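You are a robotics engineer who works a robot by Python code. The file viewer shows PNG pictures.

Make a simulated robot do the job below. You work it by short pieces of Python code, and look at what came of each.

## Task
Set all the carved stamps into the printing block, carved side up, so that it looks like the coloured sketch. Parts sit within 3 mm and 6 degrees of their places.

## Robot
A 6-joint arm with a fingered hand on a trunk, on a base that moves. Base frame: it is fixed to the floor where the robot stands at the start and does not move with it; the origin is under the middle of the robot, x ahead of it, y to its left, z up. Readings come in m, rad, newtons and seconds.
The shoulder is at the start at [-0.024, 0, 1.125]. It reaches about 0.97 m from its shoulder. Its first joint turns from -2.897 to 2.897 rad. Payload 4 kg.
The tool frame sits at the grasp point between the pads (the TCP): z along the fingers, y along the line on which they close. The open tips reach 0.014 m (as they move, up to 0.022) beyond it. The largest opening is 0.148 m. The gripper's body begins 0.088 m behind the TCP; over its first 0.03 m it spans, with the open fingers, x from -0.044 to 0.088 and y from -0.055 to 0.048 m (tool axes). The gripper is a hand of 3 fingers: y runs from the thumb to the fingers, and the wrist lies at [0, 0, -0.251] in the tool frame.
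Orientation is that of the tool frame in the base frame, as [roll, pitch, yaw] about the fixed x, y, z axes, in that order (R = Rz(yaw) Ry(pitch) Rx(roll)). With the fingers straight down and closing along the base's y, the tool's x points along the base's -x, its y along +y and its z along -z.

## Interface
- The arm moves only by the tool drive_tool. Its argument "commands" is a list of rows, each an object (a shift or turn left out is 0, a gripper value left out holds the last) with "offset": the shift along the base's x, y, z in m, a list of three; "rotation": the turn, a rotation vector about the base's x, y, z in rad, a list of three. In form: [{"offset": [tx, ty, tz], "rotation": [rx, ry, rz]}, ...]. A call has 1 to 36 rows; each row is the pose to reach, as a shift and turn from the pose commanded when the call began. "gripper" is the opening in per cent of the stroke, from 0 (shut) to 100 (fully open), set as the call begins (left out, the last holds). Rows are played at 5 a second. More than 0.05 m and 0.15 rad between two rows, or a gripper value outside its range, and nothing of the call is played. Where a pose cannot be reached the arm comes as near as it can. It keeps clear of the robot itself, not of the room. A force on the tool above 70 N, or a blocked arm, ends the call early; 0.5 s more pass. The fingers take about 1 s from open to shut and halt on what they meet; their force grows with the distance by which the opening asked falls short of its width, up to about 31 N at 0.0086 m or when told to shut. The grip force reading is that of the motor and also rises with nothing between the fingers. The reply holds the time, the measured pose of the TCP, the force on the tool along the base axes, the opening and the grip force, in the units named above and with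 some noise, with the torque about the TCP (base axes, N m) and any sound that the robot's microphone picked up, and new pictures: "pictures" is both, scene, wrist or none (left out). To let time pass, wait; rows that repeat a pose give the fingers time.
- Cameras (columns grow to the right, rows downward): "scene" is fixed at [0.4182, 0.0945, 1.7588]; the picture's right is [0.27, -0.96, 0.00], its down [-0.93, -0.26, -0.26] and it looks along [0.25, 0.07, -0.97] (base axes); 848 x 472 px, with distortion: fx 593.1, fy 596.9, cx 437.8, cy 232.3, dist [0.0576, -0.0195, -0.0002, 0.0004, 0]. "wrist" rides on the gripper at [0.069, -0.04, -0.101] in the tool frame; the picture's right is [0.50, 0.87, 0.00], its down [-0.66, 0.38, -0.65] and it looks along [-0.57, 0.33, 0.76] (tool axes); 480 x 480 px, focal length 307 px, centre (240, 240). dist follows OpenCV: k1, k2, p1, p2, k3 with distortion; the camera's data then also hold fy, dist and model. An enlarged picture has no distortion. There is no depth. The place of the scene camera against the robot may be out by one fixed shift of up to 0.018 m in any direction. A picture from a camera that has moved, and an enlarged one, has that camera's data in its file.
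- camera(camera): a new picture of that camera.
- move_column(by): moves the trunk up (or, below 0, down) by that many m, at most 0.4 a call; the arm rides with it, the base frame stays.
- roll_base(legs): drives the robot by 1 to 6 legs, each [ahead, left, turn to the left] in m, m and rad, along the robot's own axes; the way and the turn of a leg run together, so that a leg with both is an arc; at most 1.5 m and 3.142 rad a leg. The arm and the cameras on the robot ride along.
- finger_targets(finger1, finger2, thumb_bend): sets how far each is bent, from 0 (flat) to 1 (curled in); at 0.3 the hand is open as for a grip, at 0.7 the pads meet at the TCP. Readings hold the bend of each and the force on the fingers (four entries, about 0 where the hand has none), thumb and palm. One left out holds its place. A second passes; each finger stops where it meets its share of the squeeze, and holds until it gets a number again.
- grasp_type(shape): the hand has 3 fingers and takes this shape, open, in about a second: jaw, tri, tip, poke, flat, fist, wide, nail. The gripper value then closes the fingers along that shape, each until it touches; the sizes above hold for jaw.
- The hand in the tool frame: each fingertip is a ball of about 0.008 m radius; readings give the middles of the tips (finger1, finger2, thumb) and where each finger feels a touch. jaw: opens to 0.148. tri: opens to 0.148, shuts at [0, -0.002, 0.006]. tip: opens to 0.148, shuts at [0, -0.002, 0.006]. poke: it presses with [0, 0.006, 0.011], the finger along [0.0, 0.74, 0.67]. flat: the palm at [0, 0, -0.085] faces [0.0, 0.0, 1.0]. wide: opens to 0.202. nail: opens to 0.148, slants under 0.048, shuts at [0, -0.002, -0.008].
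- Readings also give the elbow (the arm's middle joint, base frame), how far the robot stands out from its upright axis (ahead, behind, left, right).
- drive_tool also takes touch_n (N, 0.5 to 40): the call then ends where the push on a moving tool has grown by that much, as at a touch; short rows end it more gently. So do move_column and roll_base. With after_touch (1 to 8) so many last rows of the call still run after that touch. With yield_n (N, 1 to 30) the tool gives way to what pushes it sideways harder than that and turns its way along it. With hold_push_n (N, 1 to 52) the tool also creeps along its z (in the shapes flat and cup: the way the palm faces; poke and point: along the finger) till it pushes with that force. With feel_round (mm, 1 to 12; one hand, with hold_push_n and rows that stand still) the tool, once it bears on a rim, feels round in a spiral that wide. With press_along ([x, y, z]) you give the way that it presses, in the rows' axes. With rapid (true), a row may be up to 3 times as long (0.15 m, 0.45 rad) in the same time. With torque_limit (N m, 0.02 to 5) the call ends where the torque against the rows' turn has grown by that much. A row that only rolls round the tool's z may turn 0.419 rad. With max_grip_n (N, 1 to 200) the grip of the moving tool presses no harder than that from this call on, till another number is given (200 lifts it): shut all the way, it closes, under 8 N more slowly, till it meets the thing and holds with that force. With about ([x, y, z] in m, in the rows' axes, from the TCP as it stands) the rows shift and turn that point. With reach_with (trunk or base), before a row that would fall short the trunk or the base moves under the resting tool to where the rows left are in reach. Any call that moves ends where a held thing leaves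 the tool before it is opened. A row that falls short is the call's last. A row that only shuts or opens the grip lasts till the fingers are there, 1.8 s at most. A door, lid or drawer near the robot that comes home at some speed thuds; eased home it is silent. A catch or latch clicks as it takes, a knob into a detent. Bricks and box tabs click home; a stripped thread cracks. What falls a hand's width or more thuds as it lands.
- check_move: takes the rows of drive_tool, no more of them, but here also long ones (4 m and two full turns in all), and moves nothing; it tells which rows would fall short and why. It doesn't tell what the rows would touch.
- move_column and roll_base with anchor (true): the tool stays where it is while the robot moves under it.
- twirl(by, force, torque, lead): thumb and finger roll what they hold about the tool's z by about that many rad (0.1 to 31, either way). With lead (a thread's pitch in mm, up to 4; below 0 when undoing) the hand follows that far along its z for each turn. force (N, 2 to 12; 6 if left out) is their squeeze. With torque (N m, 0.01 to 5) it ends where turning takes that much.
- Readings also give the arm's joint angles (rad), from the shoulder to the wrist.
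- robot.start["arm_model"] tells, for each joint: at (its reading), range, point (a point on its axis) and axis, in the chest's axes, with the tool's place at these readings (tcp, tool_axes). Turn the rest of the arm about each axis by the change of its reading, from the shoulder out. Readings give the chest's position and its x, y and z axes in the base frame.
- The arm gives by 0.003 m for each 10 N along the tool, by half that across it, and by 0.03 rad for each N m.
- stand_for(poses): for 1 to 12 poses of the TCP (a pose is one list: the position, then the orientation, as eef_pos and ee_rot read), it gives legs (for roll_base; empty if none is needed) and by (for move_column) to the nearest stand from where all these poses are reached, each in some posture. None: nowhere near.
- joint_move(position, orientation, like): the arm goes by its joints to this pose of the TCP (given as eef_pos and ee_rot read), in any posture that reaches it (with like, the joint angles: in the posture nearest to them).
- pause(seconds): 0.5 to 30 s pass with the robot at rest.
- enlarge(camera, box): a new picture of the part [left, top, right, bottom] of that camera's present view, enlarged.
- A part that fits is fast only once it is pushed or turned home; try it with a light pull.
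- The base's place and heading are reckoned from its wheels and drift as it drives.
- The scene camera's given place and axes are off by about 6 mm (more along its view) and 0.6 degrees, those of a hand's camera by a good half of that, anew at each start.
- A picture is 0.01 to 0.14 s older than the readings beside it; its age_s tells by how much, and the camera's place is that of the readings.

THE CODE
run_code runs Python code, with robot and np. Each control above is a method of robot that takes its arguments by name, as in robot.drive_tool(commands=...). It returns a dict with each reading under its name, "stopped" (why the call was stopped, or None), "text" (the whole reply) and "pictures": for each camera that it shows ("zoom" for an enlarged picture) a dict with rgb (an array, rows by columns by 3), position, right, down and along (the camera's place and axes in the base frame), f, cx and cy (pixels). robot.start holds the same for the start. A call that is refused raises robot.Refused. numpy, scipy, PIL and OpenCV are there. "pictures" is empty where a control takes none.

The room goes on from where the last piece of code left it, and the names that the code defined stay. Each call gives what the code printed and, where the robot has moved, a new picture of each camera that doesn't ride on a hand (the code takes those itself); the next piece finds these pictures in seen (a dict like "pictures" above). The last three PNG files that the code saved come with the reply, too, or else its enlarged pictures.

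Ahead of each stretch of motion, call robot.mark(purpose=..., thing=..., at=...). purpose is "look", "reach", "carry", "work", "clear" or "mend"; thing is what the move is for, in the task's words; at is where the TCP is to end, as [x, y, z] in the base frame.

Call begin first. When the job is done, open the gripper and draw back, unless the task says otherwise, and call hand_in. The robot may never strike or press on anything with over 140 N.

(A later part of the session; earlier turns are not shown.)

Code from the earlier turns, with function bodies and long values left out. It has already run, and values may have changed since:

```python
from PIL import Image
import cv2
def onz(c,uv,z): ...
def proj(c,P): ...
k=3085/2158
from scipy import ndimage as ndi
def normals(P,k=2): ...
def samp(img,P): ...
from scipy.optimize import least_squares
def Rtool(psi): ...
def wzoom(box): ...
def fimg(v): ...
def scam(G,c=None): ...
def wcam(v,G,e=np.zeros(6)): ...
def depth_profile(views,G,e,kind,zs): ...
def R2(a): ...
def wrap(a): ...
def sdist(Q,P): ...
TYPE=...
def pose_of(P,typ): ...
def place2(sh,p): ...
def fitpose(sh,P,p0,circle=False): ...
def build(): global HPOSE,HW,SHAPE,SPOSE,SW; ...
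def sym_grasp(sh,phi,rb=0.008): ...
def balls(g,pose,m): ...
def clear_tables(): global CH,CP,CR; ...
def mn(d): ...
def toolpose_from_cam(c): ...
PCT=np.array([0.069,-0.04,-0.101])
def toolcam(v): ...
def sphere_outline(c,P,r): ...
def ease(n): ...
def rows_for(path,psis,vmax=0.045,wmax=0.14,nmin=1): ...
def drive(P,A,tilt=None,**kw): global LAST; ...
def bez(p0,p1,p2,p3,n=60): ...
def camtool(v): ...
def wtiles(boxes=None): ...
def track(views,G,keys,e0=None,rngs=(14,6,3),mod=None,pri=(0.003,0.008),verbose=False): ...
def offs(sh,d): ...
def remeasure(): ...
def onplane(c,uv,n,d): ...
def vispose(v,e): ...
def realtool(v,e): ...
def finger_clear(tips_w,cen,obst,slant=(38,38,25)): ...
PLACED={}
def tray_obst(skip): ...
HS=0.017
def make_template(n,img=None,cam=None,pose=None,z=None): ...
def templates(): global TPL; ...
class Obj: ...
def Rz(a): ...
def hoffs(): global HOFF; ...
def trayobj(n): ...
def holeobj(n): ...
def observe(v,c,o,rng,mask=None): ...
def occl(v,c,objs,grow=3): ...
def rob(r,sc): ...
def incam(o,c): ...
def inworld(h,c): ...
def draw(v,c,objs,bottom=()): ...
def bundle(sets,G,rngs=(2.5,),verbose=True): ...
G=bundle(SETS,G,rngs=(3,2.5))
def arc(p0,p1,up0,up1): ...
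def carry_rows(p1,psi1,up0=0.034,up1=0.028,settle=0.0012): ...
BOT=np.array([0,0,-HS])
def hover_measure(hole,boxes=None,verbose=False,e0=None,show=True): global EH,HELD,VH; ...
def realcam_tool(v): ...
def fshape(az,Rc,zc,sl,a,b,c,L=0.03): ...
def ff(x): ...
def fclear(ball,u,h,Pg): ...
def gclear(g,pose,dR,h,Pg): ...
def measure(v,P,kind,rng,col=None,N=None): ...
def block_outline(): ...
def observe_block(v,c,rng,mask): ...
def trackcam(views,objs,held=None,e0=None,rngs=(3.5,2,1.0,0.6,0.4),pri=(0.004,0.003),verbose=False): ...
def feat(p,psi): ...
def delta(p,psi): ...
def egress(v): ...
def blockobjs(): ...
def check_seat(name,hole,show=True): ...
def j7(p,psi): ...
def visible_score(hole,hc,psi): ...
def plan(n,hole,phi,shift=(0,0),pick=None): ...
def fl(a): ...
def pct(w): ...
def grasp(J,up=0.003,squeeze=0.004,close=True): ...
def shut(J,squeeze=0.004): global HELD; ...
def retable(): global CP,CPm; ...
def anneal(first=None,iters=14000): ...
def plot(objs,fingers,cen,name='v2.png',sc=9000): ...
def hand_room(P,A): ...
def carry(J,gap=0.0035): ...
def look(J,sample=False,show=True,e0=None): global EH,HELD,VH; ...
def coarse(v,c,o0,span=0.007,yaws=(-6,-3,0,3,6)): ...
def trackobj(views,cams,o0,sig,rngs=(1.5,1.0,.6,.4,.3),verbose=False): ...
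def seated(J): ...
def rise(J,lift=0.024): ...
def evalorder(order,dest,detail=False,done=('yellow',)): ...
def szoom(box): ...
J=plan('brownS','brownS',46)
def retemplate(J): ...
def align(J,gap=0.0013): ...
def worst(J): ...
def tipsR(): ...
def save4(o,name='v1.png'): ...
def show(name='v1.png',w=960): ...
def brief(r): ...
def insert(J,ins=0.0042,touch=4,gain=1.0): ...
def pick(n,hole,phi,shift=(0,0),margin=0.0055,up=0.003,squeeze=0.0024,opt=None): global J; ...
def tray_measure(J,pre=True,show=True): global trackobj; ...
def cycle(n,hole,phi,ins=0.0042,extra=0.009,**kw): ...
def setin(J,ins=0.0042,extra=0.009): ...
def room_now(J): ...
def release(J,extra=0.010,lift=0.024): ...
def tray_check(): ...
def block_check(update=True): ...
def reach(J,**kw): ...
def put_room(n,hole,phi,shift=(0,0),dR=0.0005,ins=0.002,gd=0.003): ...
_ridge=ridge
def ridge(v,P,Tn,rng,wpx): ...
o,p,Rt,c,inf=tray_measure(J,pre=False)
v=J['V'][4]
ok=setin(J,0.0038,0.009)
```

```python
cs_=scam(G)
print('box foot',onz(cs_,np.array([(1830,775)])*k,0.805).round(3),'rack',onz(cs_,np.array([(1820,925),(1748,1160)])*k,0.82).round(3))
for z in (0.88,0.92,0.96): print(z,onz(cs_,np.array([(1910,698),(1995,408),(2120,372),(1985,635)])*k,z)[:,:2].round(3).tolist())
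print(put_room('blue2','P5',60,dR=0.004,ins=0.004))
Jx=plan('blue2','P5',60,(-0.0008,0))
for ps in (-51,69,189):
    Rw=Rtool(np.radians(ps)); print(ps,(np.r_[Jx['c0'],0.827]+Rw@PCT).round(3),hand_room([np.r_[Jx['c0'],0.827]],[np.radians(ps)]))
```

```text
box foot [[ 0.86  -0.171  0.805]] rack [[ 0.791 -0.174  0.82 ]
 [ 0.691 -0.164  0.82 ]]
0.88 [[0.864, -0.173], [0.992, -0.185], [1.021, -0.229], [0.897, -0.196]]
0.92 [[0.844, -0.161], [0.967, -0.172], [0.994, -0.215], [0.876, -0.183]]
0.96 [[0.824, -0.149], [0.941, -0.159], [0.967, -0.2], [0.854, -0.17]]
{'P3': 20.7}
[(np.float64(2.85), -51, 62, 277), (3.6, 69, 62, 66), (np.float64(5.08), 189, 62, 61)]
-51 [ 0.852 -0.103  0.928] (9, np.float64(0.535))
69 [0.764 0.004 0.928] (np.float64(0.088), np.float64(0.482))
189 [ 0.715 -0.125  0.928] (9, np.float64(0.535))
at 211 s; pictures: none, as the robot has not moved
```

```python
_drive=drive
def drive(P,A,**kw):
    room=hand_room(P,A); assert min(room)>0.006,room
    return _drive(P,A,**kw)
print(cycle('blue2','P5',60,shift=(-0.0008,0),margin=0.006,ins=0.0038,up=0.0036,squeeze=0.0028))
```

```text
tray check: all in place
[(np.float64(2.85), -51, 62, 277), (3.6, 69, 62, 66), (np.float64(5.08), 189, 62, 61)]
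room in tray 30.0 (9, np.float64(0.535))
>  F [0.7, -0.8, -1.1] w 0.032 ff [0.1, 0.0, 0.1] R [23.7 23.9 24.6] t 214.5 
tray cam 322 0.09 obj 139 0.12 stamp vs model [-0.01 -0.04  0.09] yaw 0.00 tilt [-0.03  0.12] | vis-cmd [-0.21  2.32  0.86] pred [0.14 2.62 1.32] yaw-cmd 0.28
block: yellow [-0.3 -0.3] 0.0; redS [0.6 0.1] -0.6; brownS [ 0.1 -0.4] -1.1; pinkS [ 0.4 -0.3] -0.1; redL [-0.  -0.5] 1.3; blackL [-0.2 -0.1] 0.0; greenL [ 0.2 -0.4] 0.3; orangeS [ 0.1 -0.1] 0.4; pinkL [0.5 0. ] 0.6; orangeL [0.1 0.4] -0.7; brownL [ 0.2 -0.2] 0.5; greenS [-0.2 -0.4] 0.6; P3 few(62); P1 [0.3 0.5] -0.3
lines refined 102 of 128 rms 0.018
descent [  0.29   0.25 -14.94] turn -0.30
>  F [0.8, 0.4, -0.4] w 0.032 ff [0.0, 0.1, 0.0] R [23.7 23.9 24.6] t 215.8 
>  F [-0.7, 0.2, 0.1] w 0.0296 ff [7.4, 7.4, 7.1] R [18.  18.4 19.2] t 216.7 
touch [[0.0108, 0.0084, 0.0042], [-0.0112, 0.0075, 0.0036], [0.0005, -0.0125, 0.0053]]
tray cam 8 0.71 obj 107 0.09 stamp vs model [ 3.13 -0.55  0.92] yaw -0.91 tilt [0.43 0.39] | vis-cmd [2.45 1.28 0.88] pred [0.05 2.54 1.19] yaw-cmd 0.05
grasp middle in tool [-0.95  0.45  2.79]
rows 16 room (np.float64(0.036), np.float64(0.235))
>  F [0.0, 0.4, -0.4] w 0.0282 ff [8.5, 8.5, 6.1] R [18.1 18.9 18.1] t 220.2 
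cam 549 0.21 sd [0.04 0.03 0.07] obj 118 0.08 moved in hand [ 0.23 -0.76 -0.47] [ 0.6 -0.3  0.2] | vis-cmd [1.16 1.47 1.81] 
   BOTTOM-POCKET [-0.23 -0.69  2.94] yaw 0.10 tilt [-0.29 -0.22] low/high 2.9 3.0
worst 0.7
>  F [0.7, -0.5, 0.2] w 0.0282 ff [9.2, 9.1, 6.0] R [18.1 18.9 18.1] t 221.5 
cam 513 0.24 sd [0.04 0.03 0.07] obj 117 0.08 moved in hand [ 0.08 -0.1   0.13] [ 0.2 -0.1 -0.1] | vis-cmd [1.24 1.39 2.05] 
   BOTTOM-POCKET [ 0.29  0.08 -3.44] yaw -0.00 tilt [-0.33 -0.42] low/high -3.6 -3.3
>  F [-0.1, 0.4, 0.4] w 0.0349 ff [0.1, 0.0, 0.1] R [23.8 23.5 22.8] t 222.6 
cam 524 0.24 sd [0.04 0.03 0.07] obj 148 0.11 moved in hand [ 0.13 -0.07 -0.91] [ 0.  -0.  -0.3] | vis-cmd [1.35 1.36 2.19] 
   BOTTOM-POCKET [ 0.55 -0.02 -4.21] yaw -0.30 tilt [-0.42 -0.44] low/high -4.4 -4.0
model room (link, whom, ball) [(30, None, 30), (30, None, 30), (30, None, 30)] forces [0.1, 0.0, 0.1] None
gap of tips [2.2 2.1 2.6]
NOT FREE YET None
False
at 223 s; pictures: scene, v1.png
```

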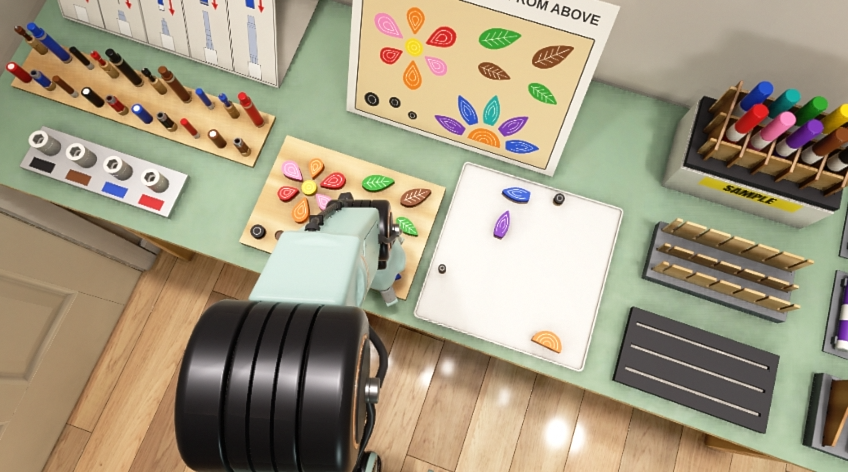

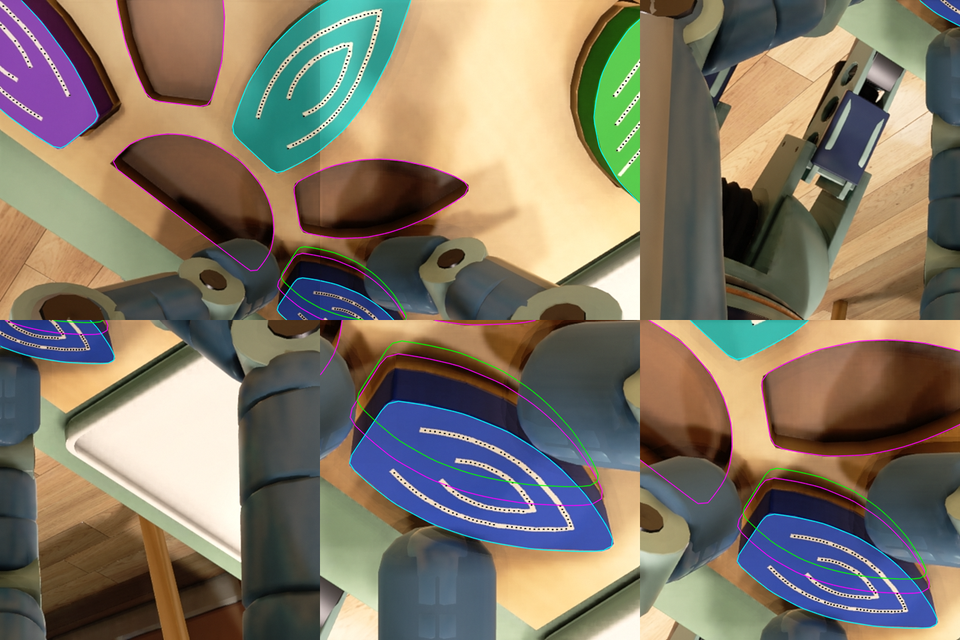

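```python
print(rise(J)); o=PLACED['P5']
keep=TPL['blue2']
for nm in ('blue1','purple1','teal'):
    TPL['blue2']=TPL[nm]; PLACED.pop('P5'); check_seat('blue2','P5',show=False); PLACED['P5']=o
TPL['blue2']=keep; show('v2.png')
```

```text
>  F [-0.5, 0.3, -0.2] w 0.036 ff [0.0, 0.1, 0.0] R [25.2 25.6 25.3] t 223.9 
seat blue2 cam 710 0.2 obj 149 0.09 xy [ 0.26 -0.23] top over block 12.64 yaw -0.29 tilt [-0.23 -0.32]
True
seat blue2 cam 707 0.2 obj 164 0.09 xy [ 0.25 -0.33] top over block 12.29 yaw 0.06 tilt [-0.12  0.11]
seat blue2 cam 713 0.19 obj 165 0.1 xy [ 0.14 -0.32] top over block 12.26 yaw -0.13 tilt [-0.21 -0.13]
seat blue2 cam 713 0.19 obj 162 0.08 xy [ 0.32 -0.26] top over block 12.55 yaw -0.06 tilt [-0.46 -0.18]
at 224 s; pictures: scene, v2.png
```

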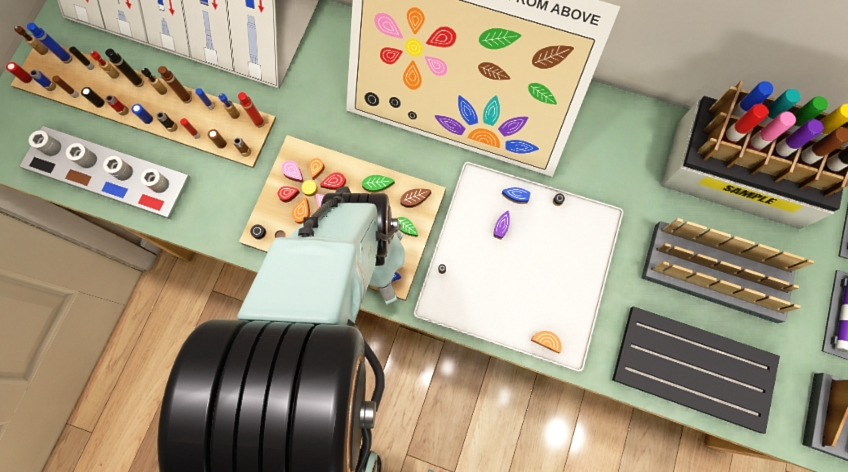

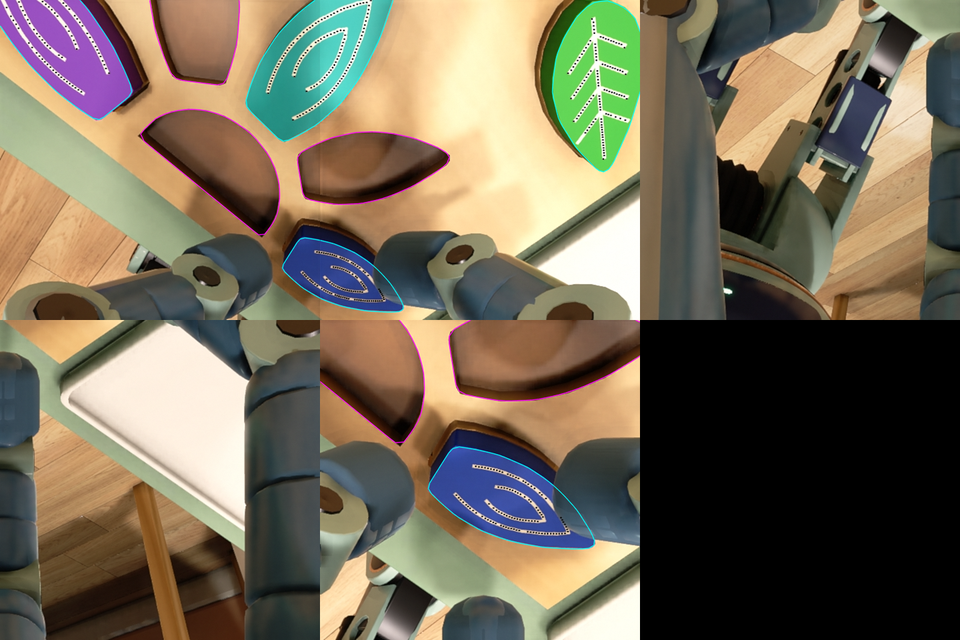

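```python
def seated(J): return abs(J['err'][2]+0.005)<0.0009 and np.linalg.norm(J['o'].R[:2,2])<0.02
print(put_room('half','half',60,dR=0.004,ins=0.0036))
print(cycle('half','half',60,margin=0.006,ins=0.0036,extra=0.008,up=0.0036,squeeze=0.0026))
```

```text
{'P3': 7.4, 'P1': 4.5, 'P5': 4.1}
tray check: all in place
[(2.4, -40, 6, 191), (np.float64(2.41), 80, 6, 117), (np.float64(4.5), 200, 6, 119)]
room in tray 30.0 (np.float64(0.208), np.float64(0.527))
>  F [-0.1, 0.0, -0.8] w 0.036 ff [0.0, 0.0, 0.0] R [25.2 25.6 25.3] t 226.6 
tray cam 152 0.04 obj 181 0.09 stamp vs model [-0.07 -0.04 -0.04] yaw 0.09 tilt [-0.08  0.1 ] | vis-cmd [3.05 2.68 0.2 ] pred [2.03 2.7  1.78] yaw-cmd 0.15
block: yellow [-0.3 -0.3] 0.0; redS [0.6 0.1] -0.6; brownS [ 0.1 -0.4] -1.1; pinkS [ 0.4 -0.3] -0.1; redL [-0.  -0.6] 1.3; blackL [-0.2 -0.1] 0.0; greenL [ 0.2 -0.4] 0.3; orangeS [ 0.1 -0.1] 0.4; pinkL [0.5 0. ] 0.6; orangeL [0.1 0.4] -0.7; brownL [ 0.2 -0.2] 0.5; greenS [-0.2 -0.4] 0.6; P3 few(59); P1 [0.3 0.5] -0.3; P5 [ 0.  -0.5] -0.0
lines refined 134 of 144 rms 0.015
descent [ -1.08  -0.04 -13.83] turn -0.09
>  F [0.7, -0.3, 0.5] w 0.036 ff [0.1, 0.0, 0.0] R [25.2 25.6 25.3] t 227.6 
>  F [0.1, 0.0, 0.3] w 0.0258 ff [1.0, 1.3, 1.0] R [21.3 21.1 21.7] t 228.3 
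touch [[0.0124, 0.0096, 0.0062], [-0.0111, 0.007, 0.0063], [-0.0018, -0.0149, 0.006]]
tray cam 0 9 obj 150 0.05 stamp vs model [ 0.   -0.29 -0.86] yaw 0.66 tilt [-0.18  0.07] | vis-cmd [3.08 2.73 0.18] pred [2.28 2.7  1.34] yaw-cmd 0.31
grasp middle in tool [-0.82  1.37  4.43]
False
at 228 s; pictures: scene, v1.png
```

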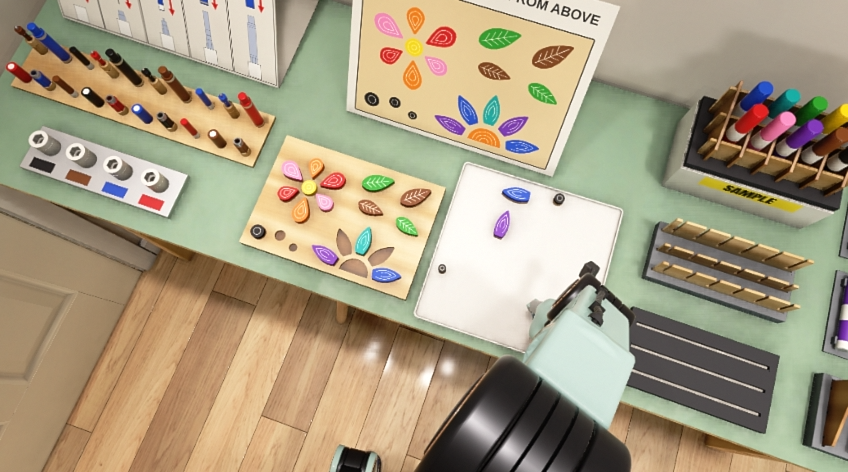

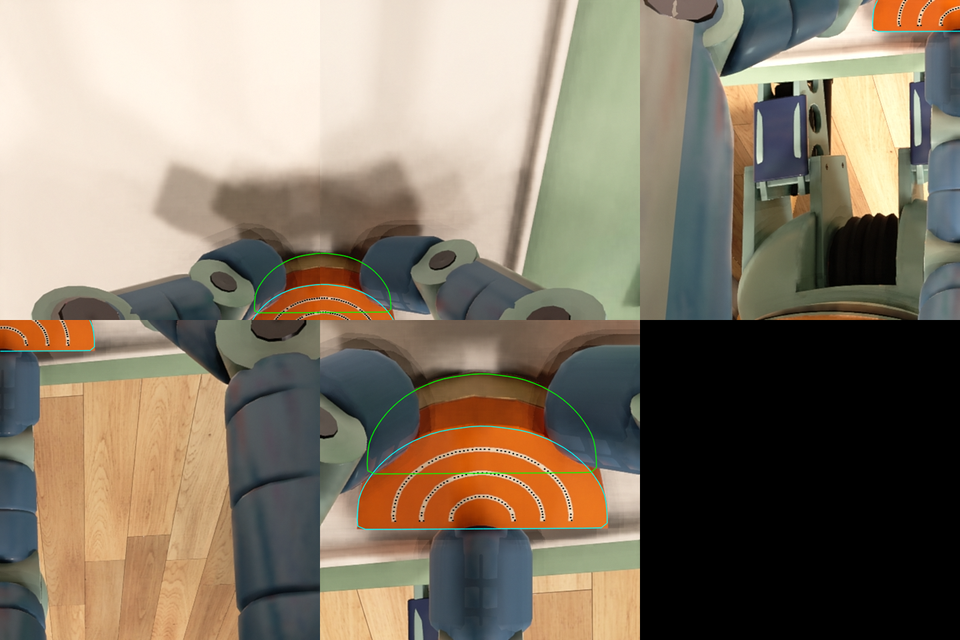

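```python
shut(J,0.0060)
ok=min(LAST['finger forces'][i] for i in (0,1,4))>2.5 and np.linalg.norm(J['o'].R[:2,2])<0.05
if ok:
    carry(J); ok=setin(J,0.0036,0.009)
print(ok); show('v2.png' if ok else 'v1.png')
```

```text
>  F [0.5, -0.1, 0.3] w 0.0238 ff [7.6, 11.8, 7.5] R [15.4 21.1 16.7] t 229.3 
touch [[0.0108, 0.0063, 0.0064], [-0.0128, 0.0089, 0.0062], [-0.0027, -0.0122, 0.0051]]
tray cam 0 9 obj 114 0.19 stamp vs model [-2.18 -1.67 -0.11] yaw -1.85 tilt [-1.89 -0.51] | vis-cmd [3.08 2.73 0.18] pred [2.28 2.7  1.34] yaw-cmd 0.31
grasp middle in tool [-1.55  3.98  3.57]
rows 15 room (np.float64(0.209), np.float64(0.224))
>  F [0.0, -0.2, 0.0] w 0.0234 ff [2.4, 5.2, 3.0] R [18.4 20.3 19.3] t 232.8 
cam 385 0.15 sd [0.06 0.03 0.09] obj 137 0.07 moved in hand [ 0.86  0.47 -0.85] [ 2.1  1.4 -2. ] | vis-cmd [2.02 0.29 2.01] 
   BOTTOM-POCKET [0.1  0.99 2.99] yaw -2.23 tilt [-0.44 -3.02] low/high 1.7 4.2
worst 1.35
>  F [1.1, 0.4, 0.0] w 0.0238 ff [2.4, 5.0, 2.4] R [18.5 21.6 19.3] t 234.3 
cam 369 0.16 sd [0.05 0.03 0.09] obj 140 0.06 moved in hand [ 0.01 -0.23  0.04] [ 0.6  0.4 -0.3] | vis-cmd [2.2  0.45 1.84] 
   BOTTOM-POCKET [ 0.17  0.32 -3.71] yaw -0.57 tilt [ 0.06 -3.6 ] low/high -5.1 -2.2
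False
at 234 s; pictures: scene, v1.png
```

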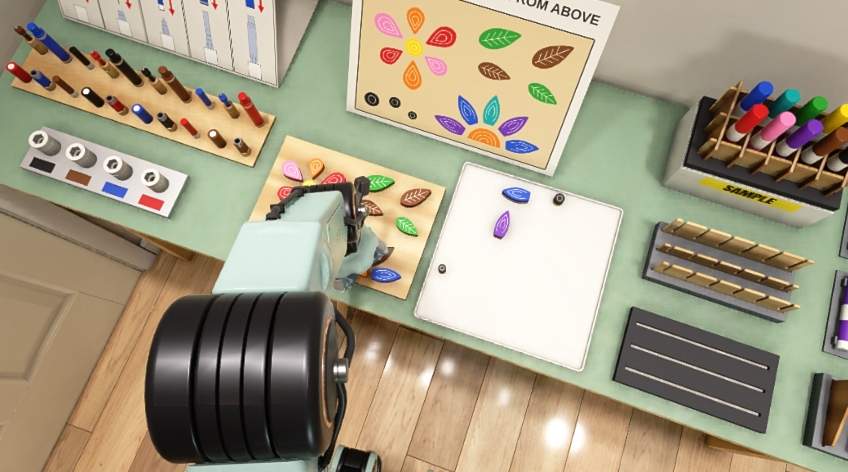

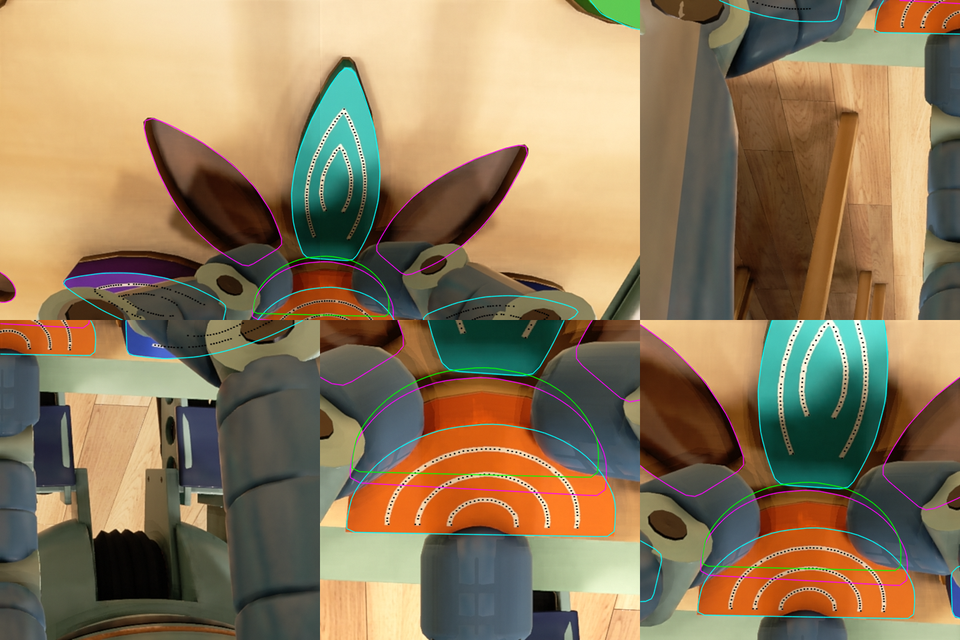

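```python
room_now(J); ok=release(J,0.007); print(ok); show('v2.png' if ok else 'v1.png')
```

```text
model room (link, whom, ball) [(1.4, 'P3', 2.8), (30, None, 30), (4.8, 'P1', 7.1)] forces [2.4, 5.0, 2.4] [[0.0121, 0.0087, 0.0064], [-0.0136, 0.0086, 0.0056], [-0.0027, -0.013, 0.0062]]
>  F [-0.1, 0.6, 0.3] w 0.0344 ff [0.0, 0.0, 0.1] R [25.3 25.4 24.3] t 235.3 
cam 376 0.14 sd [0.05 0.03 0.08] obj 158 0.09 moved in hand [-0.01  0.35 -0.79] [-3.3 -0.1 -1.4] | vis-cmd [2.23 0.42 1.35] 
   BOTTOM-POCKET [ 0.24 -0.33 -5.03] yaw -1.96 tilt [-0.1  -0.31] low/high -5.2 -4.9
model room (link, whom, ball) [(4.3, 'P3', 5.2), (30, None, 30), (3.4, 'P1', 5.6)] forces [0.0, 0.0, 0.1] None
gap of tips [3.7 2.3 3.1]
>  F [0.2, 0.1, 0.6] w 0.0347 ff [0.0, 0.1, 0.0] R [25.3 25.4 24.3] t 236.4 
seat half cam 528 0.18 obj 172 0.07 xy [ 0.2  -0.33] top over block 11.90 yaw -1.68 tilt [-0.06 -0.14]
True
at 236 s; pictures: scene, v2.png
```

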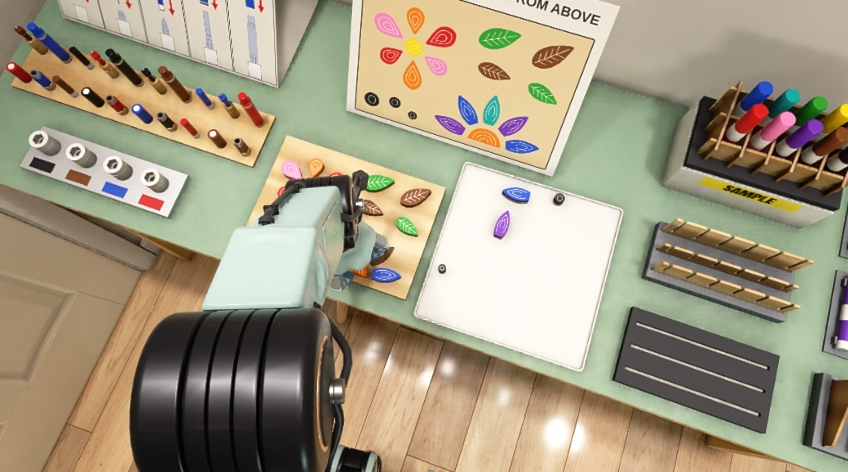

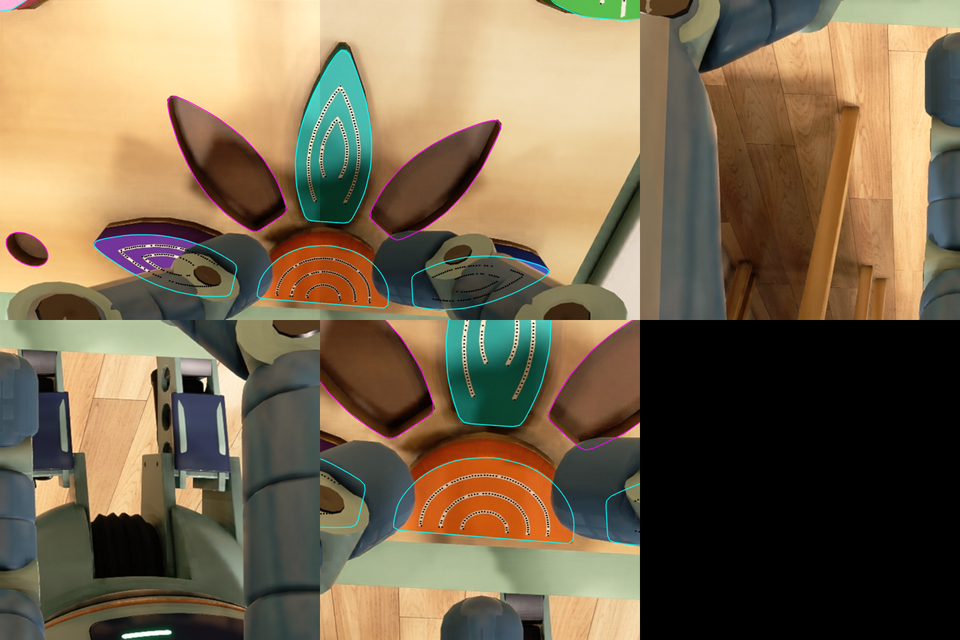

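```python
print({ph:put_room('blackM','blackM',ph,dR=0.004,ins=0.0036) for ph in (40,55)})
_plan=plan
def plan(n,hole,phi,shift=(0,0),pick=None):
    J_=_plan(n,hole,phi,shift,None if isinstance(pick,tuple) else pick)
    if isinstance(pick,tuple): J_['psi0'],J_['psi1']=np.radians(pick)
    return J_
ok=pick('blackM','blackM',55,margin=0.006,up=0.0032,squeeze=0.0026,opt=(85,72)); print(ok)
if ok: carry(J); room_now(J); print(worst(J))
show()
```

```text
{40: {'redS': 27.9, 'blackL': 8.8, 'orangeL': 13.3}, 55: {'redS': 33.4, 'blackL': 3.0, 'orangeL': 7.5}}
tray check: all in place
[(2.4, -35, 0, 152), (np.float64(4.21), 85, 0, 73), (np.float64(5.46), 205, 0, 104)]
room in tray 24.4 (np.float64(0.023), np.float64(0.423))
>  F [0.0, 0.4, 0.1] w 0.0237 ff [0.0, 0.0, 0.0] R [19.7 19.6 19.9] t 240.9 
tray cam 175 0.11 obj 77 0.27 stamp vs model [0.05 0.05 0.15] yaw 0.00 tilt [-0.12  0.01] | vis-cmd [-1.8   3.45  1.44] pred [-2.38  3.17  1.03] yaw-cmd -0.18
block: yellow [-0.3 -0.3] 0.0; redS [0.6 0.1] -0.6; brownS [ 0.1 -0.4] -1.1; pinkS [ 0.4 -0.3] -0.1; redL [-0.  -0.6] 1.3; blackL [-0.2 -0.1] 0.0; greenL [ 0.2 -0.4] 0.3; orangeS [ 0.1 -0.1] 0.4; pinkL [0.5 0. ] 0.6; orangeL [0.1 0.4] -0.7; brownL [ 0.2 -0.2] 0.5; greenS [-0.2 -0.4] 0.6; P3 few(50); P1 [0.3 0.5] -0.3; P5 [ 0.  -0.5] -0.0; half [ 0.3 -0.3] -1.8
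lines refined 28 of 36 rms 0.018
descent [ -0.46  -0.34 -16.2 ] turn 0.00
>  F [0.3, 0.6, -0.1] w 0.0237 ff [0.0, 0.0, 0.0] R [19.7 19.6 19.9] t 242.1 
>  F [0.5, 0.0, 0.1] w 0.0183 ff [7.3, 7.3, 7.1] R [14.  13.4 14.5] t 243.0 
touch [[0.0088, 0.003, 0.0052], [-0.007, 0.0039, 0.0035], [-0.0003, -0.0099, 0.0051]]
tray cam 97 0.1 obj 32 0.09 stamp vs model [-1.25 -1.08  1.01] yaw 0.01 tilt [-2.89  0.52] | vis-cmd [-2.24  2.39  1.87] pred [-2.27  3.22  1.12] yaw-cmd -0.24
grasp middle in tool [-1.04  0.3   2.62]
False
at 243 s; pictures: scene, v1.png
```

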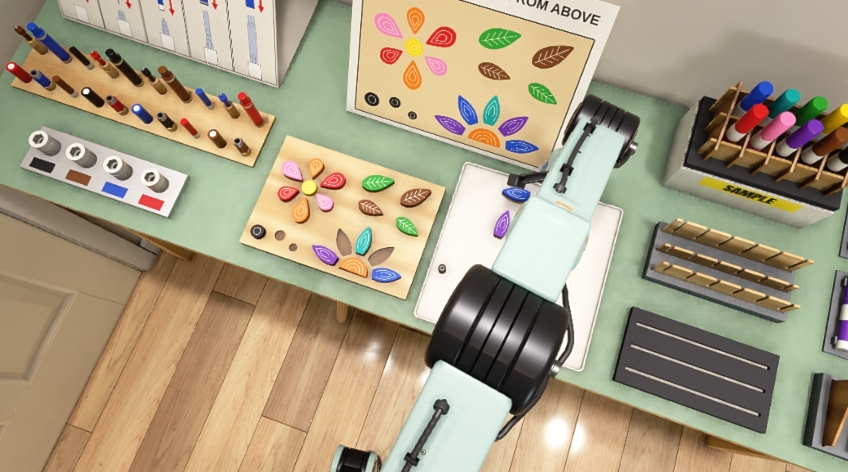

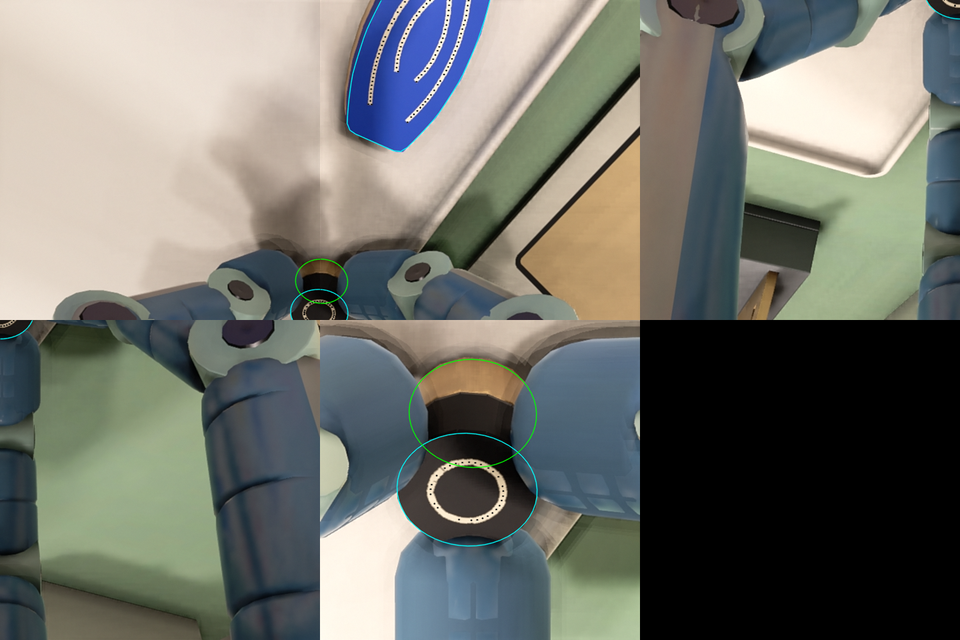

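```python
def side_edges(v,c,o,depth,rng,wide=0.42):
    """colour step on the side that faces the camera, depth below the top"""
    L=np.c_[SHAPE[TYPE[o.name]],np.full(len(SHAPE[TYPE[o.name]]),-depth)]; Wp=o.W(L); Nw=np.c_[normals(L[:,:2],1),np.zeros(len(L))]@o.R.T
    tc=(c['position']-Wp)[:,:2]; tc/=np.linalg.norm(tc,axis=1)[:,None]; sel=np.sum(Nw[:,:2]*tc,1)>np.cos(wide)
    P=proj(c,Wp); N=normals(P,1)[sel]; P=P[sel]; L=L[sel]; ppm=c['f']/((o.t-c['position'])@c['along'])*1e-3
    ts=np.arange(-rng*ppm,rng*ppm,0.5); val=samp(fimg(v),P[:,None]+N[:,None]*ts[None,:,None])
    g=np.linalg.norm(ndi.gaussian_filter1d(val,2,axis=1,order=1),axis=2); j=g.argmax(1)
    return L,P+N*ts[j][:,None],N,g.max(1)
def refit_round(v,c,o,depths=(0.008,HS),verbose=True):
    x=np.zeros(6); o0=o
    for rng in (0.9,0.6,0.4):
        o=o0.moved(x); obs=[ob for ob in observe(v,c,o,0.4)]
        for d in depths:
            L,E,N,g=side_edges(v,c,o,d,rng); ok=g>2.0
            if ok.sum()>2: obs.append((L[ok],E[ok],N[ok],0.6))
        def raw(x):
            o=o0.moved(x); return [np.sum((proj(c,o.W(L))-E)*N,1) for L,E,N,w_ in obs]
        def f(x): return np.r_[np.concatenate([rob(r,0.6 if i<len(obs)-len(depths) else 1.5)*ob[3] for i,(r,ob) in enumerate(zip(raw(x),obs))]),x/[.004,.004,.004,.1,.1,1e-4]]
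        x=least_squares(f,x,x_scale=np.r_[[1e-3]*3,[0.02]*3]).x
    if verbose: print('refit',(x[:3]*1e3).round(2),np.degrees(x[3:5]).round(2),'foot moves',((o0.moved(x).W(BOT)-o0.W(BOT))*1e3).round(2),[(len(r),round(float(np.median(r)),2),round(float(r.std()),2)) for r in raw(x)])
    return o0.moved(x)
v=wzoom([205,180,285,260]); c=wcam(v,G,J['e']); o2=refit_round(v,c,J['o']); print(np.degrees(o2.R[:2,2]),(J['Rt'].T@(o2.t-J['p'])*1e3).round(2))
im=draw(v,c,[o2],[o2]); cv2.polylines(im,[(proj(c,o2.W(o2.out-[0,0,0.008]))*16).astype(np.int32)],True,(255,0,0),1,cv2.LINE_AA,4)
Image.fromarray(im).resize((720,720),Image.LANCZOS).save('v1.png')
```

```text
refit [-0.13  0.29  0.4 ] [0.48 0.13] foot moves [-0.17  0.43  0.4 ] [(28, 0.01, 0.19), (7, 0.38, 1.1), (12, -3.9, 0.25), (12, -0.2, 0.81)]
[-2.7622833   0.03642602] [-0.77  0.15  2.22]
at 243 s; pictures: v1.png
```

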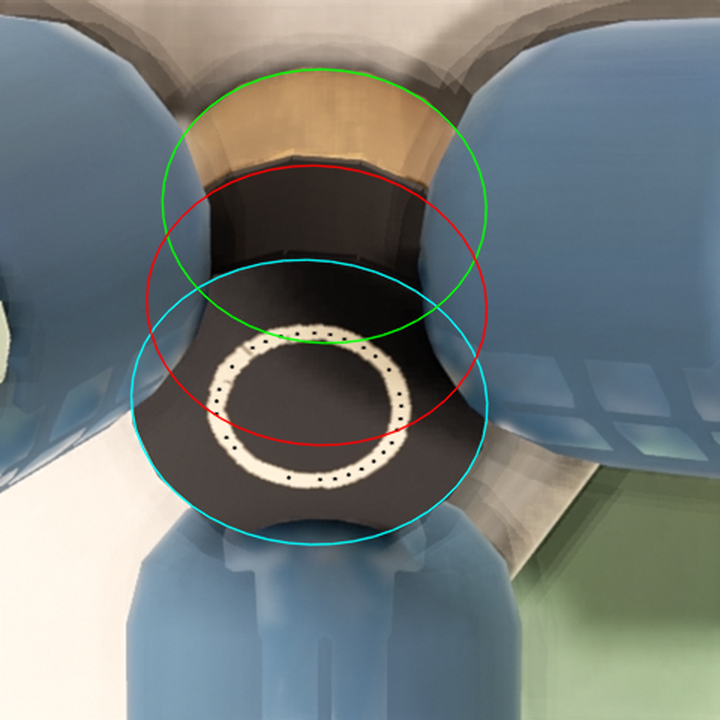

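```python
o2=refit_round(v,c,J['o'],depths=(0.0085,HS)); J['o']=o2; HELD=incam(o2,c)
_trackobj2=trackobj
def trackobj(views,cams,o0,sig,rngs=(1.5,1.0,.6,.4,.3),verbose=False):
    o,oi=_trackobj2(views,cams,o0,sig,rngs,verbose)
    if o.name in('blackM','blackS') and oi['n']>15:
        free=o.t[2]>G['zb']+HS+0.0005 or o.t[1]<0.17
        try: o=refit_round(views[0],cams[0],o,depths=(0.0085,HS) if free else (0.0085,),verbose=free)
        except Exception as ex: print('refit failed',ex)
    return o,oi
carry(J); ok=setin(J,0.0036,0.009); print(ok); show('v2.png' if ok else 'v1.png')
```

```text
refit [-0.14  0.31  0.42] [0.54 0.11] foot moves [-0.17  0.47  0.42] [(26, 0.04, 0.19), (7, 0.41, 1.11), (12, -2.21, 0.65), (12, -0.03, 0.74)]
rows 19 room (np.float64(0.024), np.float64(0.129))
>  F [0.2, 0.2, -0.6] w 0.0176 ff [9.2, 8.7, 9.5] R [13.5 12.7 14.5] t 247.0 
refit [-0.14  0.61  0.78] [0.79 0.12] foot moves [-0.18  0.84  0.77] [(26, 0.03, 0.4), (11, -0.2, 1.37), (12, -2.94, 0.25), (12, -0.2, 0.55)]
cam 1411 0.18 sd [0.03 0.04 0.06] obj 31 0.17 moved in hand [ 0.12  0.05 -0.13] [-0.5  0.5  0. ] | vis-cmd [-0.54 -0.65  1.63] 
   BOTTOM-POCKET [-0.97 -0.18  4.01] yaw 0.00 tilt [-1.97  0.3 ] low/high 3.7 4.3
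worst 0.99
>  F [-0.1, 1.0, 0.0] w 0.0171 ff [8.0, 7.0, 8.3] R [13.5 14.6 14.5] t 248.5 
cam 1219 0.19 sd [0.03 0.04 0.06] obj 35 0.22 moved in hand [ 0.39 -0.54 -0.85] [0.5 1.  0. ] | vis-cmd [-0.33  0.13  1.83] 
   BOTTOM-POCKET [ 0.21  0.52 -4.37] yaw 0.00 tilt [-0.23 -0.23] low/high -4.4 -4.3
>  F [-0.2, -0.6, 0.3] w 0.0249 ff [0.1, 0.0, 0.0] R [20.4 20.2 21.5] t 249.8 
cam 1367 0.19 sd [0.02 0.04 0.06] obj 58 0.23 moved in hand [-0.24 -0.02 -0.39] [-0.2  0.1  0. ] | vis-cmd [-0.35  0.01  1.69] 
   BOTTOM-POCKET [-0.1   0.42 -4.83] yaw 0.00 tilt [-0.14 -0.19] low/high -4.9 -4.8
model room (link, whom, ball) [(8.6, 'blackL', 10.5), (11.6, 'orangeL', 14.2), (10.3, 'blackL', 12.0)] forces [0.1, 0.0, 0.0] None
gap of tips [4.1 4.5 4.1]
>  F [0.1, 0.5, -0.2] w 0.0254 ff [0.0, 0.0, 0.0] R [20.9 21.3 21.5] t 250.9 
seat blackM cam 1835 0.16 obj 55 0.2 xy [-0.14  0.37] top over block 12.15 yaw -0.00 tilt [-0.11 -0.58]
True
at 251 s; pictures: scene, v2.png
```

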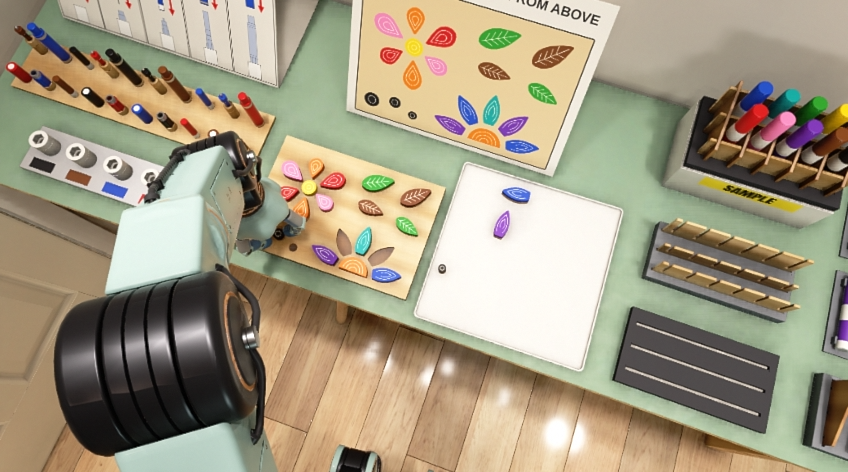

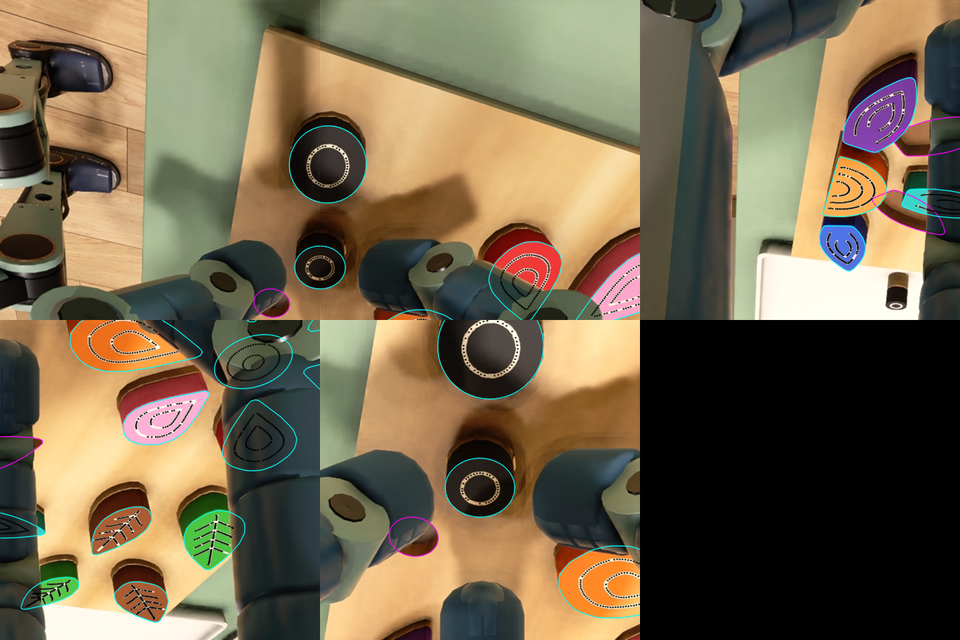

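```python
def trackobj(views,cams,o0,sig,rngs=(1.5,1.0,.6,.4,.3),verbose=False):
    o,oi=_trackobj2(views,cams,o0,sig,rngs,verbose)
    if o.name=='blackS' and oi['n']>12 and (o.t[2]>G['zb']+HS+0.0005 or o.t[1]<0.17):
        try: o=refit_round(views[0],cams[0],o,depths=(HS,))
        except Exception as ex: print('refit failed',ex)
    return o,oi
print({ph:put_room('blackS','blackS',ph,dR=0.004,ins=0.0036) for ph in (0,5,10,20)})
ok=pick('blackS','blackS',27,margin=0.0062,up=0.003,squeeze=0.0026,opt=(57,37)); print(ok)
if ok: carry(J); room_now(J); print(worst(J))
show()
```

```text
{0: {'blackL': 25.6, 'orangeL': 8.8, 'P1': 12.5, 'blackM': 7.1}, 5: {'blackL': 27.4, 'orangeL': 8.6, 'P1': 10.7, 'blackM': 8.1}, 10: {'blackL': 29.1, 'orangeL': 8.7, 'P1': 8.9, 'blackM': 6.3}, 20: {'blackL': 32.7, 'orangeL': 9.6, 'P1': 5.5, 'blackM': 2.9}}
tray check: all in place
[(2.4, 57, 0, 138), (np.float64(3.63), 177, 0, 88)]
room in tray 30.0 (np.float64(0.163), np.float64(0.299))
>  F [0.5, 0.2, 0.5] w 0.0203 ff [0.1, 0.0, 0.1] R [17.9 17.8 17.9] t 253.3 
refit [0.01 0.39 0.58] [ 0.68 -0.29] foot moves [0.1  0.6  0.58] [(24, 0.03, 0.23), (27, 0.15, 1.19), (12, -0.05, 0.56)]
tray cam 219 0.2 obj 48 0.3 stamp vs model [-0.14  0.19  1.04] yaw -0.00 tilt [-0.39 -0.69] | vis-cmd [-0.31  1.81  1.76] pred [-0.    2.37  1.47] yaw-cmd -0.04
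block: yellow [-0.3 -0.3] 0.0; redS [0.6 0.1] -0.6; brownS [ 0.1 -0.4] -1.1; pinkS [ 0.4 -0.3] -0.1; redL [-0.  -0.5] 1.3; blackL [-0.2 -0.1] 0.0; greenL [ 0.2 -0.4] 0.3; orangeS [ 0.1 -0.1] 0.4; pinkL [0.5 0. ] 0.6; orangeL [0.1 0.4] -0.7; brownL [ 0.2 -0.2] 0.4; greenS few(13); P3 few(46); P1 [0.3 0.5] -0.3; P5 hidden; half [ 0.3 -0.3] -1.7; blackM [-0.1  0.3] 0.0
lines refined 23 of 28 rms 0.026
descent [  0.15   0.02 -16.29] turn 0.00
>  F [0.3, 0.6, -0.3] w 0.0203 ff [0.0, 0.0, 0.1] R [17.9 17.8 17.9] t 254.4 
>  F [0.5, -0.9, 0.7] w 0.0097 ff [0.3, 0.5, 0.4] R [13.3 13.2 13.8] t 255.3 
touch [[0.0054, 0.0029, 0.006], [-0.0044, 0.0043, 0.0069], [0.0, -0.0069, 0.0071]]
refit [-0.01 -0.24 -0.3 ] [-0.54  0.01] foot moves [-0.01 -0.4  -0.3 ] [(22, -0.01, 0.12), (7, -0.71, 0.41), (12, 0.38, 0.81)]
tray cam 182 0.17 obj 28 0.1 stamp vs model [ 0.26 -0.61 -0.18] yaw 0.00 tilt [0.01 0.58] | vis-cmd [0.2  2.25 2.48] pred [-0.02  2.34  1.49] yaw-cmd -0.02
grasp middle in tool [-1.5   1.39  3.9 ]
False
at 255 s; pictures: scene, v1.png
```

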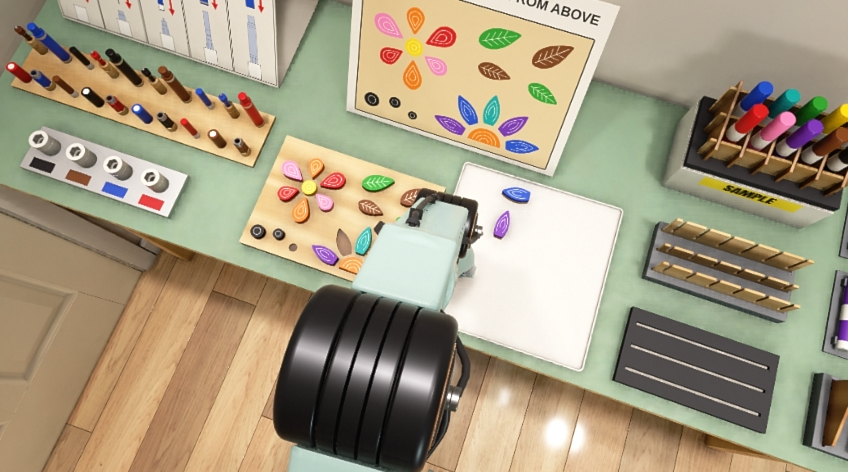

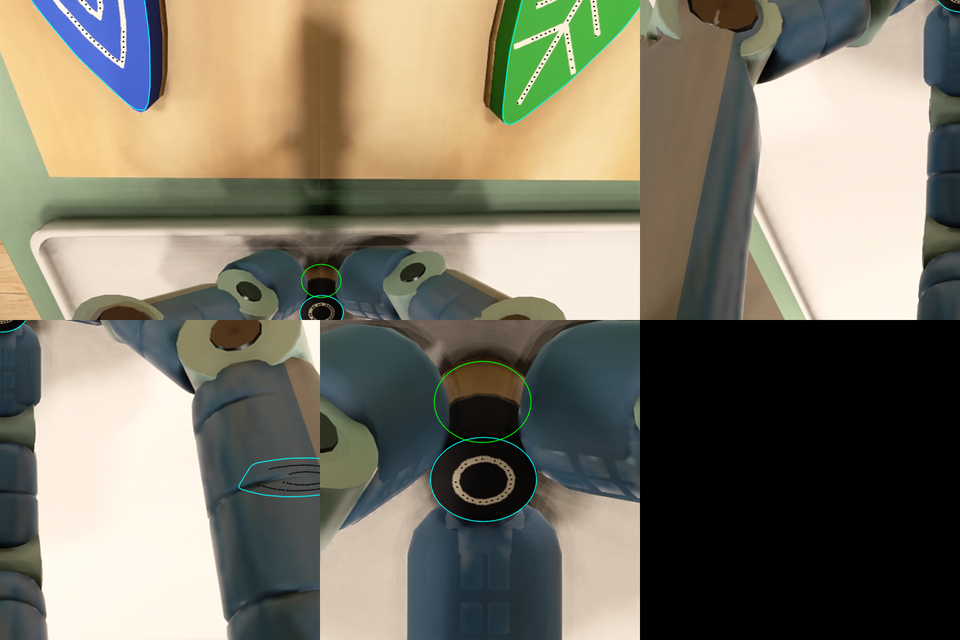

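```python
shut(J,0.0059)
ok=min(LAST['finger forces'][i] for i in (0,1,4))>2 and np.linalg.norm(J['o'].R[:2,2])<0.07
if ok:
    carry(J); ok=setin(J,0.0036,0.009)
print(ok); show('v2.png' if ok else 'v1.png')
```

```text
>  F [0.1, 0.5, 0.4] w 0.0102 ff [10.3, 10.0, 10.0] R [11.9 11.8 12.1] t 256.2 
touch [[0.0055, 0.0019, 0.0048], [-0.0054, 0.0041, 0.0054], [0.0002, -0.0057, 0.0045]]
refit [0.03 1.   1.25] [ 1.28 -0.22] foot moves [0.09 1.38 1.25] [(21, 0.03, 0.22), (12, -0.59, 0.63)]
tray cam 179 0.15 obj 22 0.13 stamp vs model [ 0.47 -0.01  1.91] yaw -0.00 tilt [-0.23 -1.21] | vis-cmd [0.21 2.24 2.4 ] pred [-0.02  2.34  1.49] yaw-cmd -0.01
grasp middle in tool [-0.87  1.23  1.73]
rows 13 room (np.float64(0.166), np.float64(0.141))
>  F [0.0, 0.0, 0.9] w 0.0101 ff [10.1, 10.0, 10.0] R [13.  11.8 12.1] t 259.1 
refit [0.15 0.43 0.56] [ 0.28 -0.48] foot moves [0.29 0.51 0.56] [(21, -0.01, 0.33), (16, -0.17, 2.51), (12, -0.15, 0.42)]
cam 1008 0.18 sd [0.02 0.03 0.06] obj 34 0.23 moved in hand [ 0.02 -0.06 -0.22] [-0.5  0.1  0. ] | vis-cmd [0.63 0.49 1.46] 
   BOTTOM-POCKET [-0.17  0.29  3.5 ] yaw 0.00 tilt [-0.87 -0.98] low/high 3.3 3.6
worst 0.33
>  F [0.5, -0.1, 0.5] w 0.0091 ff [9.0, 8.3, 7.7] R [12.4 12.1 12.6] t 260.8 
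cam 956 0.18 sd [0.02 0.03 0.06] obj 29 0.15 moved in hand [-0.13 -0.19 -0.44] [0.3 0.2 0. ] | vis-cmd [0.99 0.64 1.45] 
   BOTTOM-POCKET [ 0.33  0.26 -4.05] yaw 0.00 tilt [-0.85 -1.3 ] low/high -4.2 -3.9
>  F [-0.3, 0.7, -0.6] w 0.0221 ff [0.0, 0.1, 0.0] R [19.  18.1 19. ] t 261.7 
cam 960 0.18 sd [0.02 0.03 0.06] obj 44 0.18 moved in hand [-0.28  0.14 -0.86] [-1.   0.7 -0. ] | vis-cmd [0.92 0.63 1.5 ] 
   BOTTOM-POCKET [-0.23  0.11 -4.87] yaw 0.00 tilt [-0.11 -0.32] low/high -4.9 -4.8
model room (link, whom, ball) [(7.0, 'orangeL', 14.0), (9.5, 'P1', 13.0), (9.5, 'blackM', 11.2)] forces [0.0, 0.1, 0.0] None
gap of tips [4.6 3.9 4.2]
>  F [0.5, -0.7, -0.8] w 0.0223 ff [0.0, 0.1, 0.0] R [19.4 19.6 19. ] t 263.0 
seat blackS cam 1365 0.17 obj 33 0.19 xy [-0.38 -0.19] top over block 11.75 yaw 0.00 tilt [-0.01 -0.35]
True
at 263 s; pictures: scene, v2.png
```

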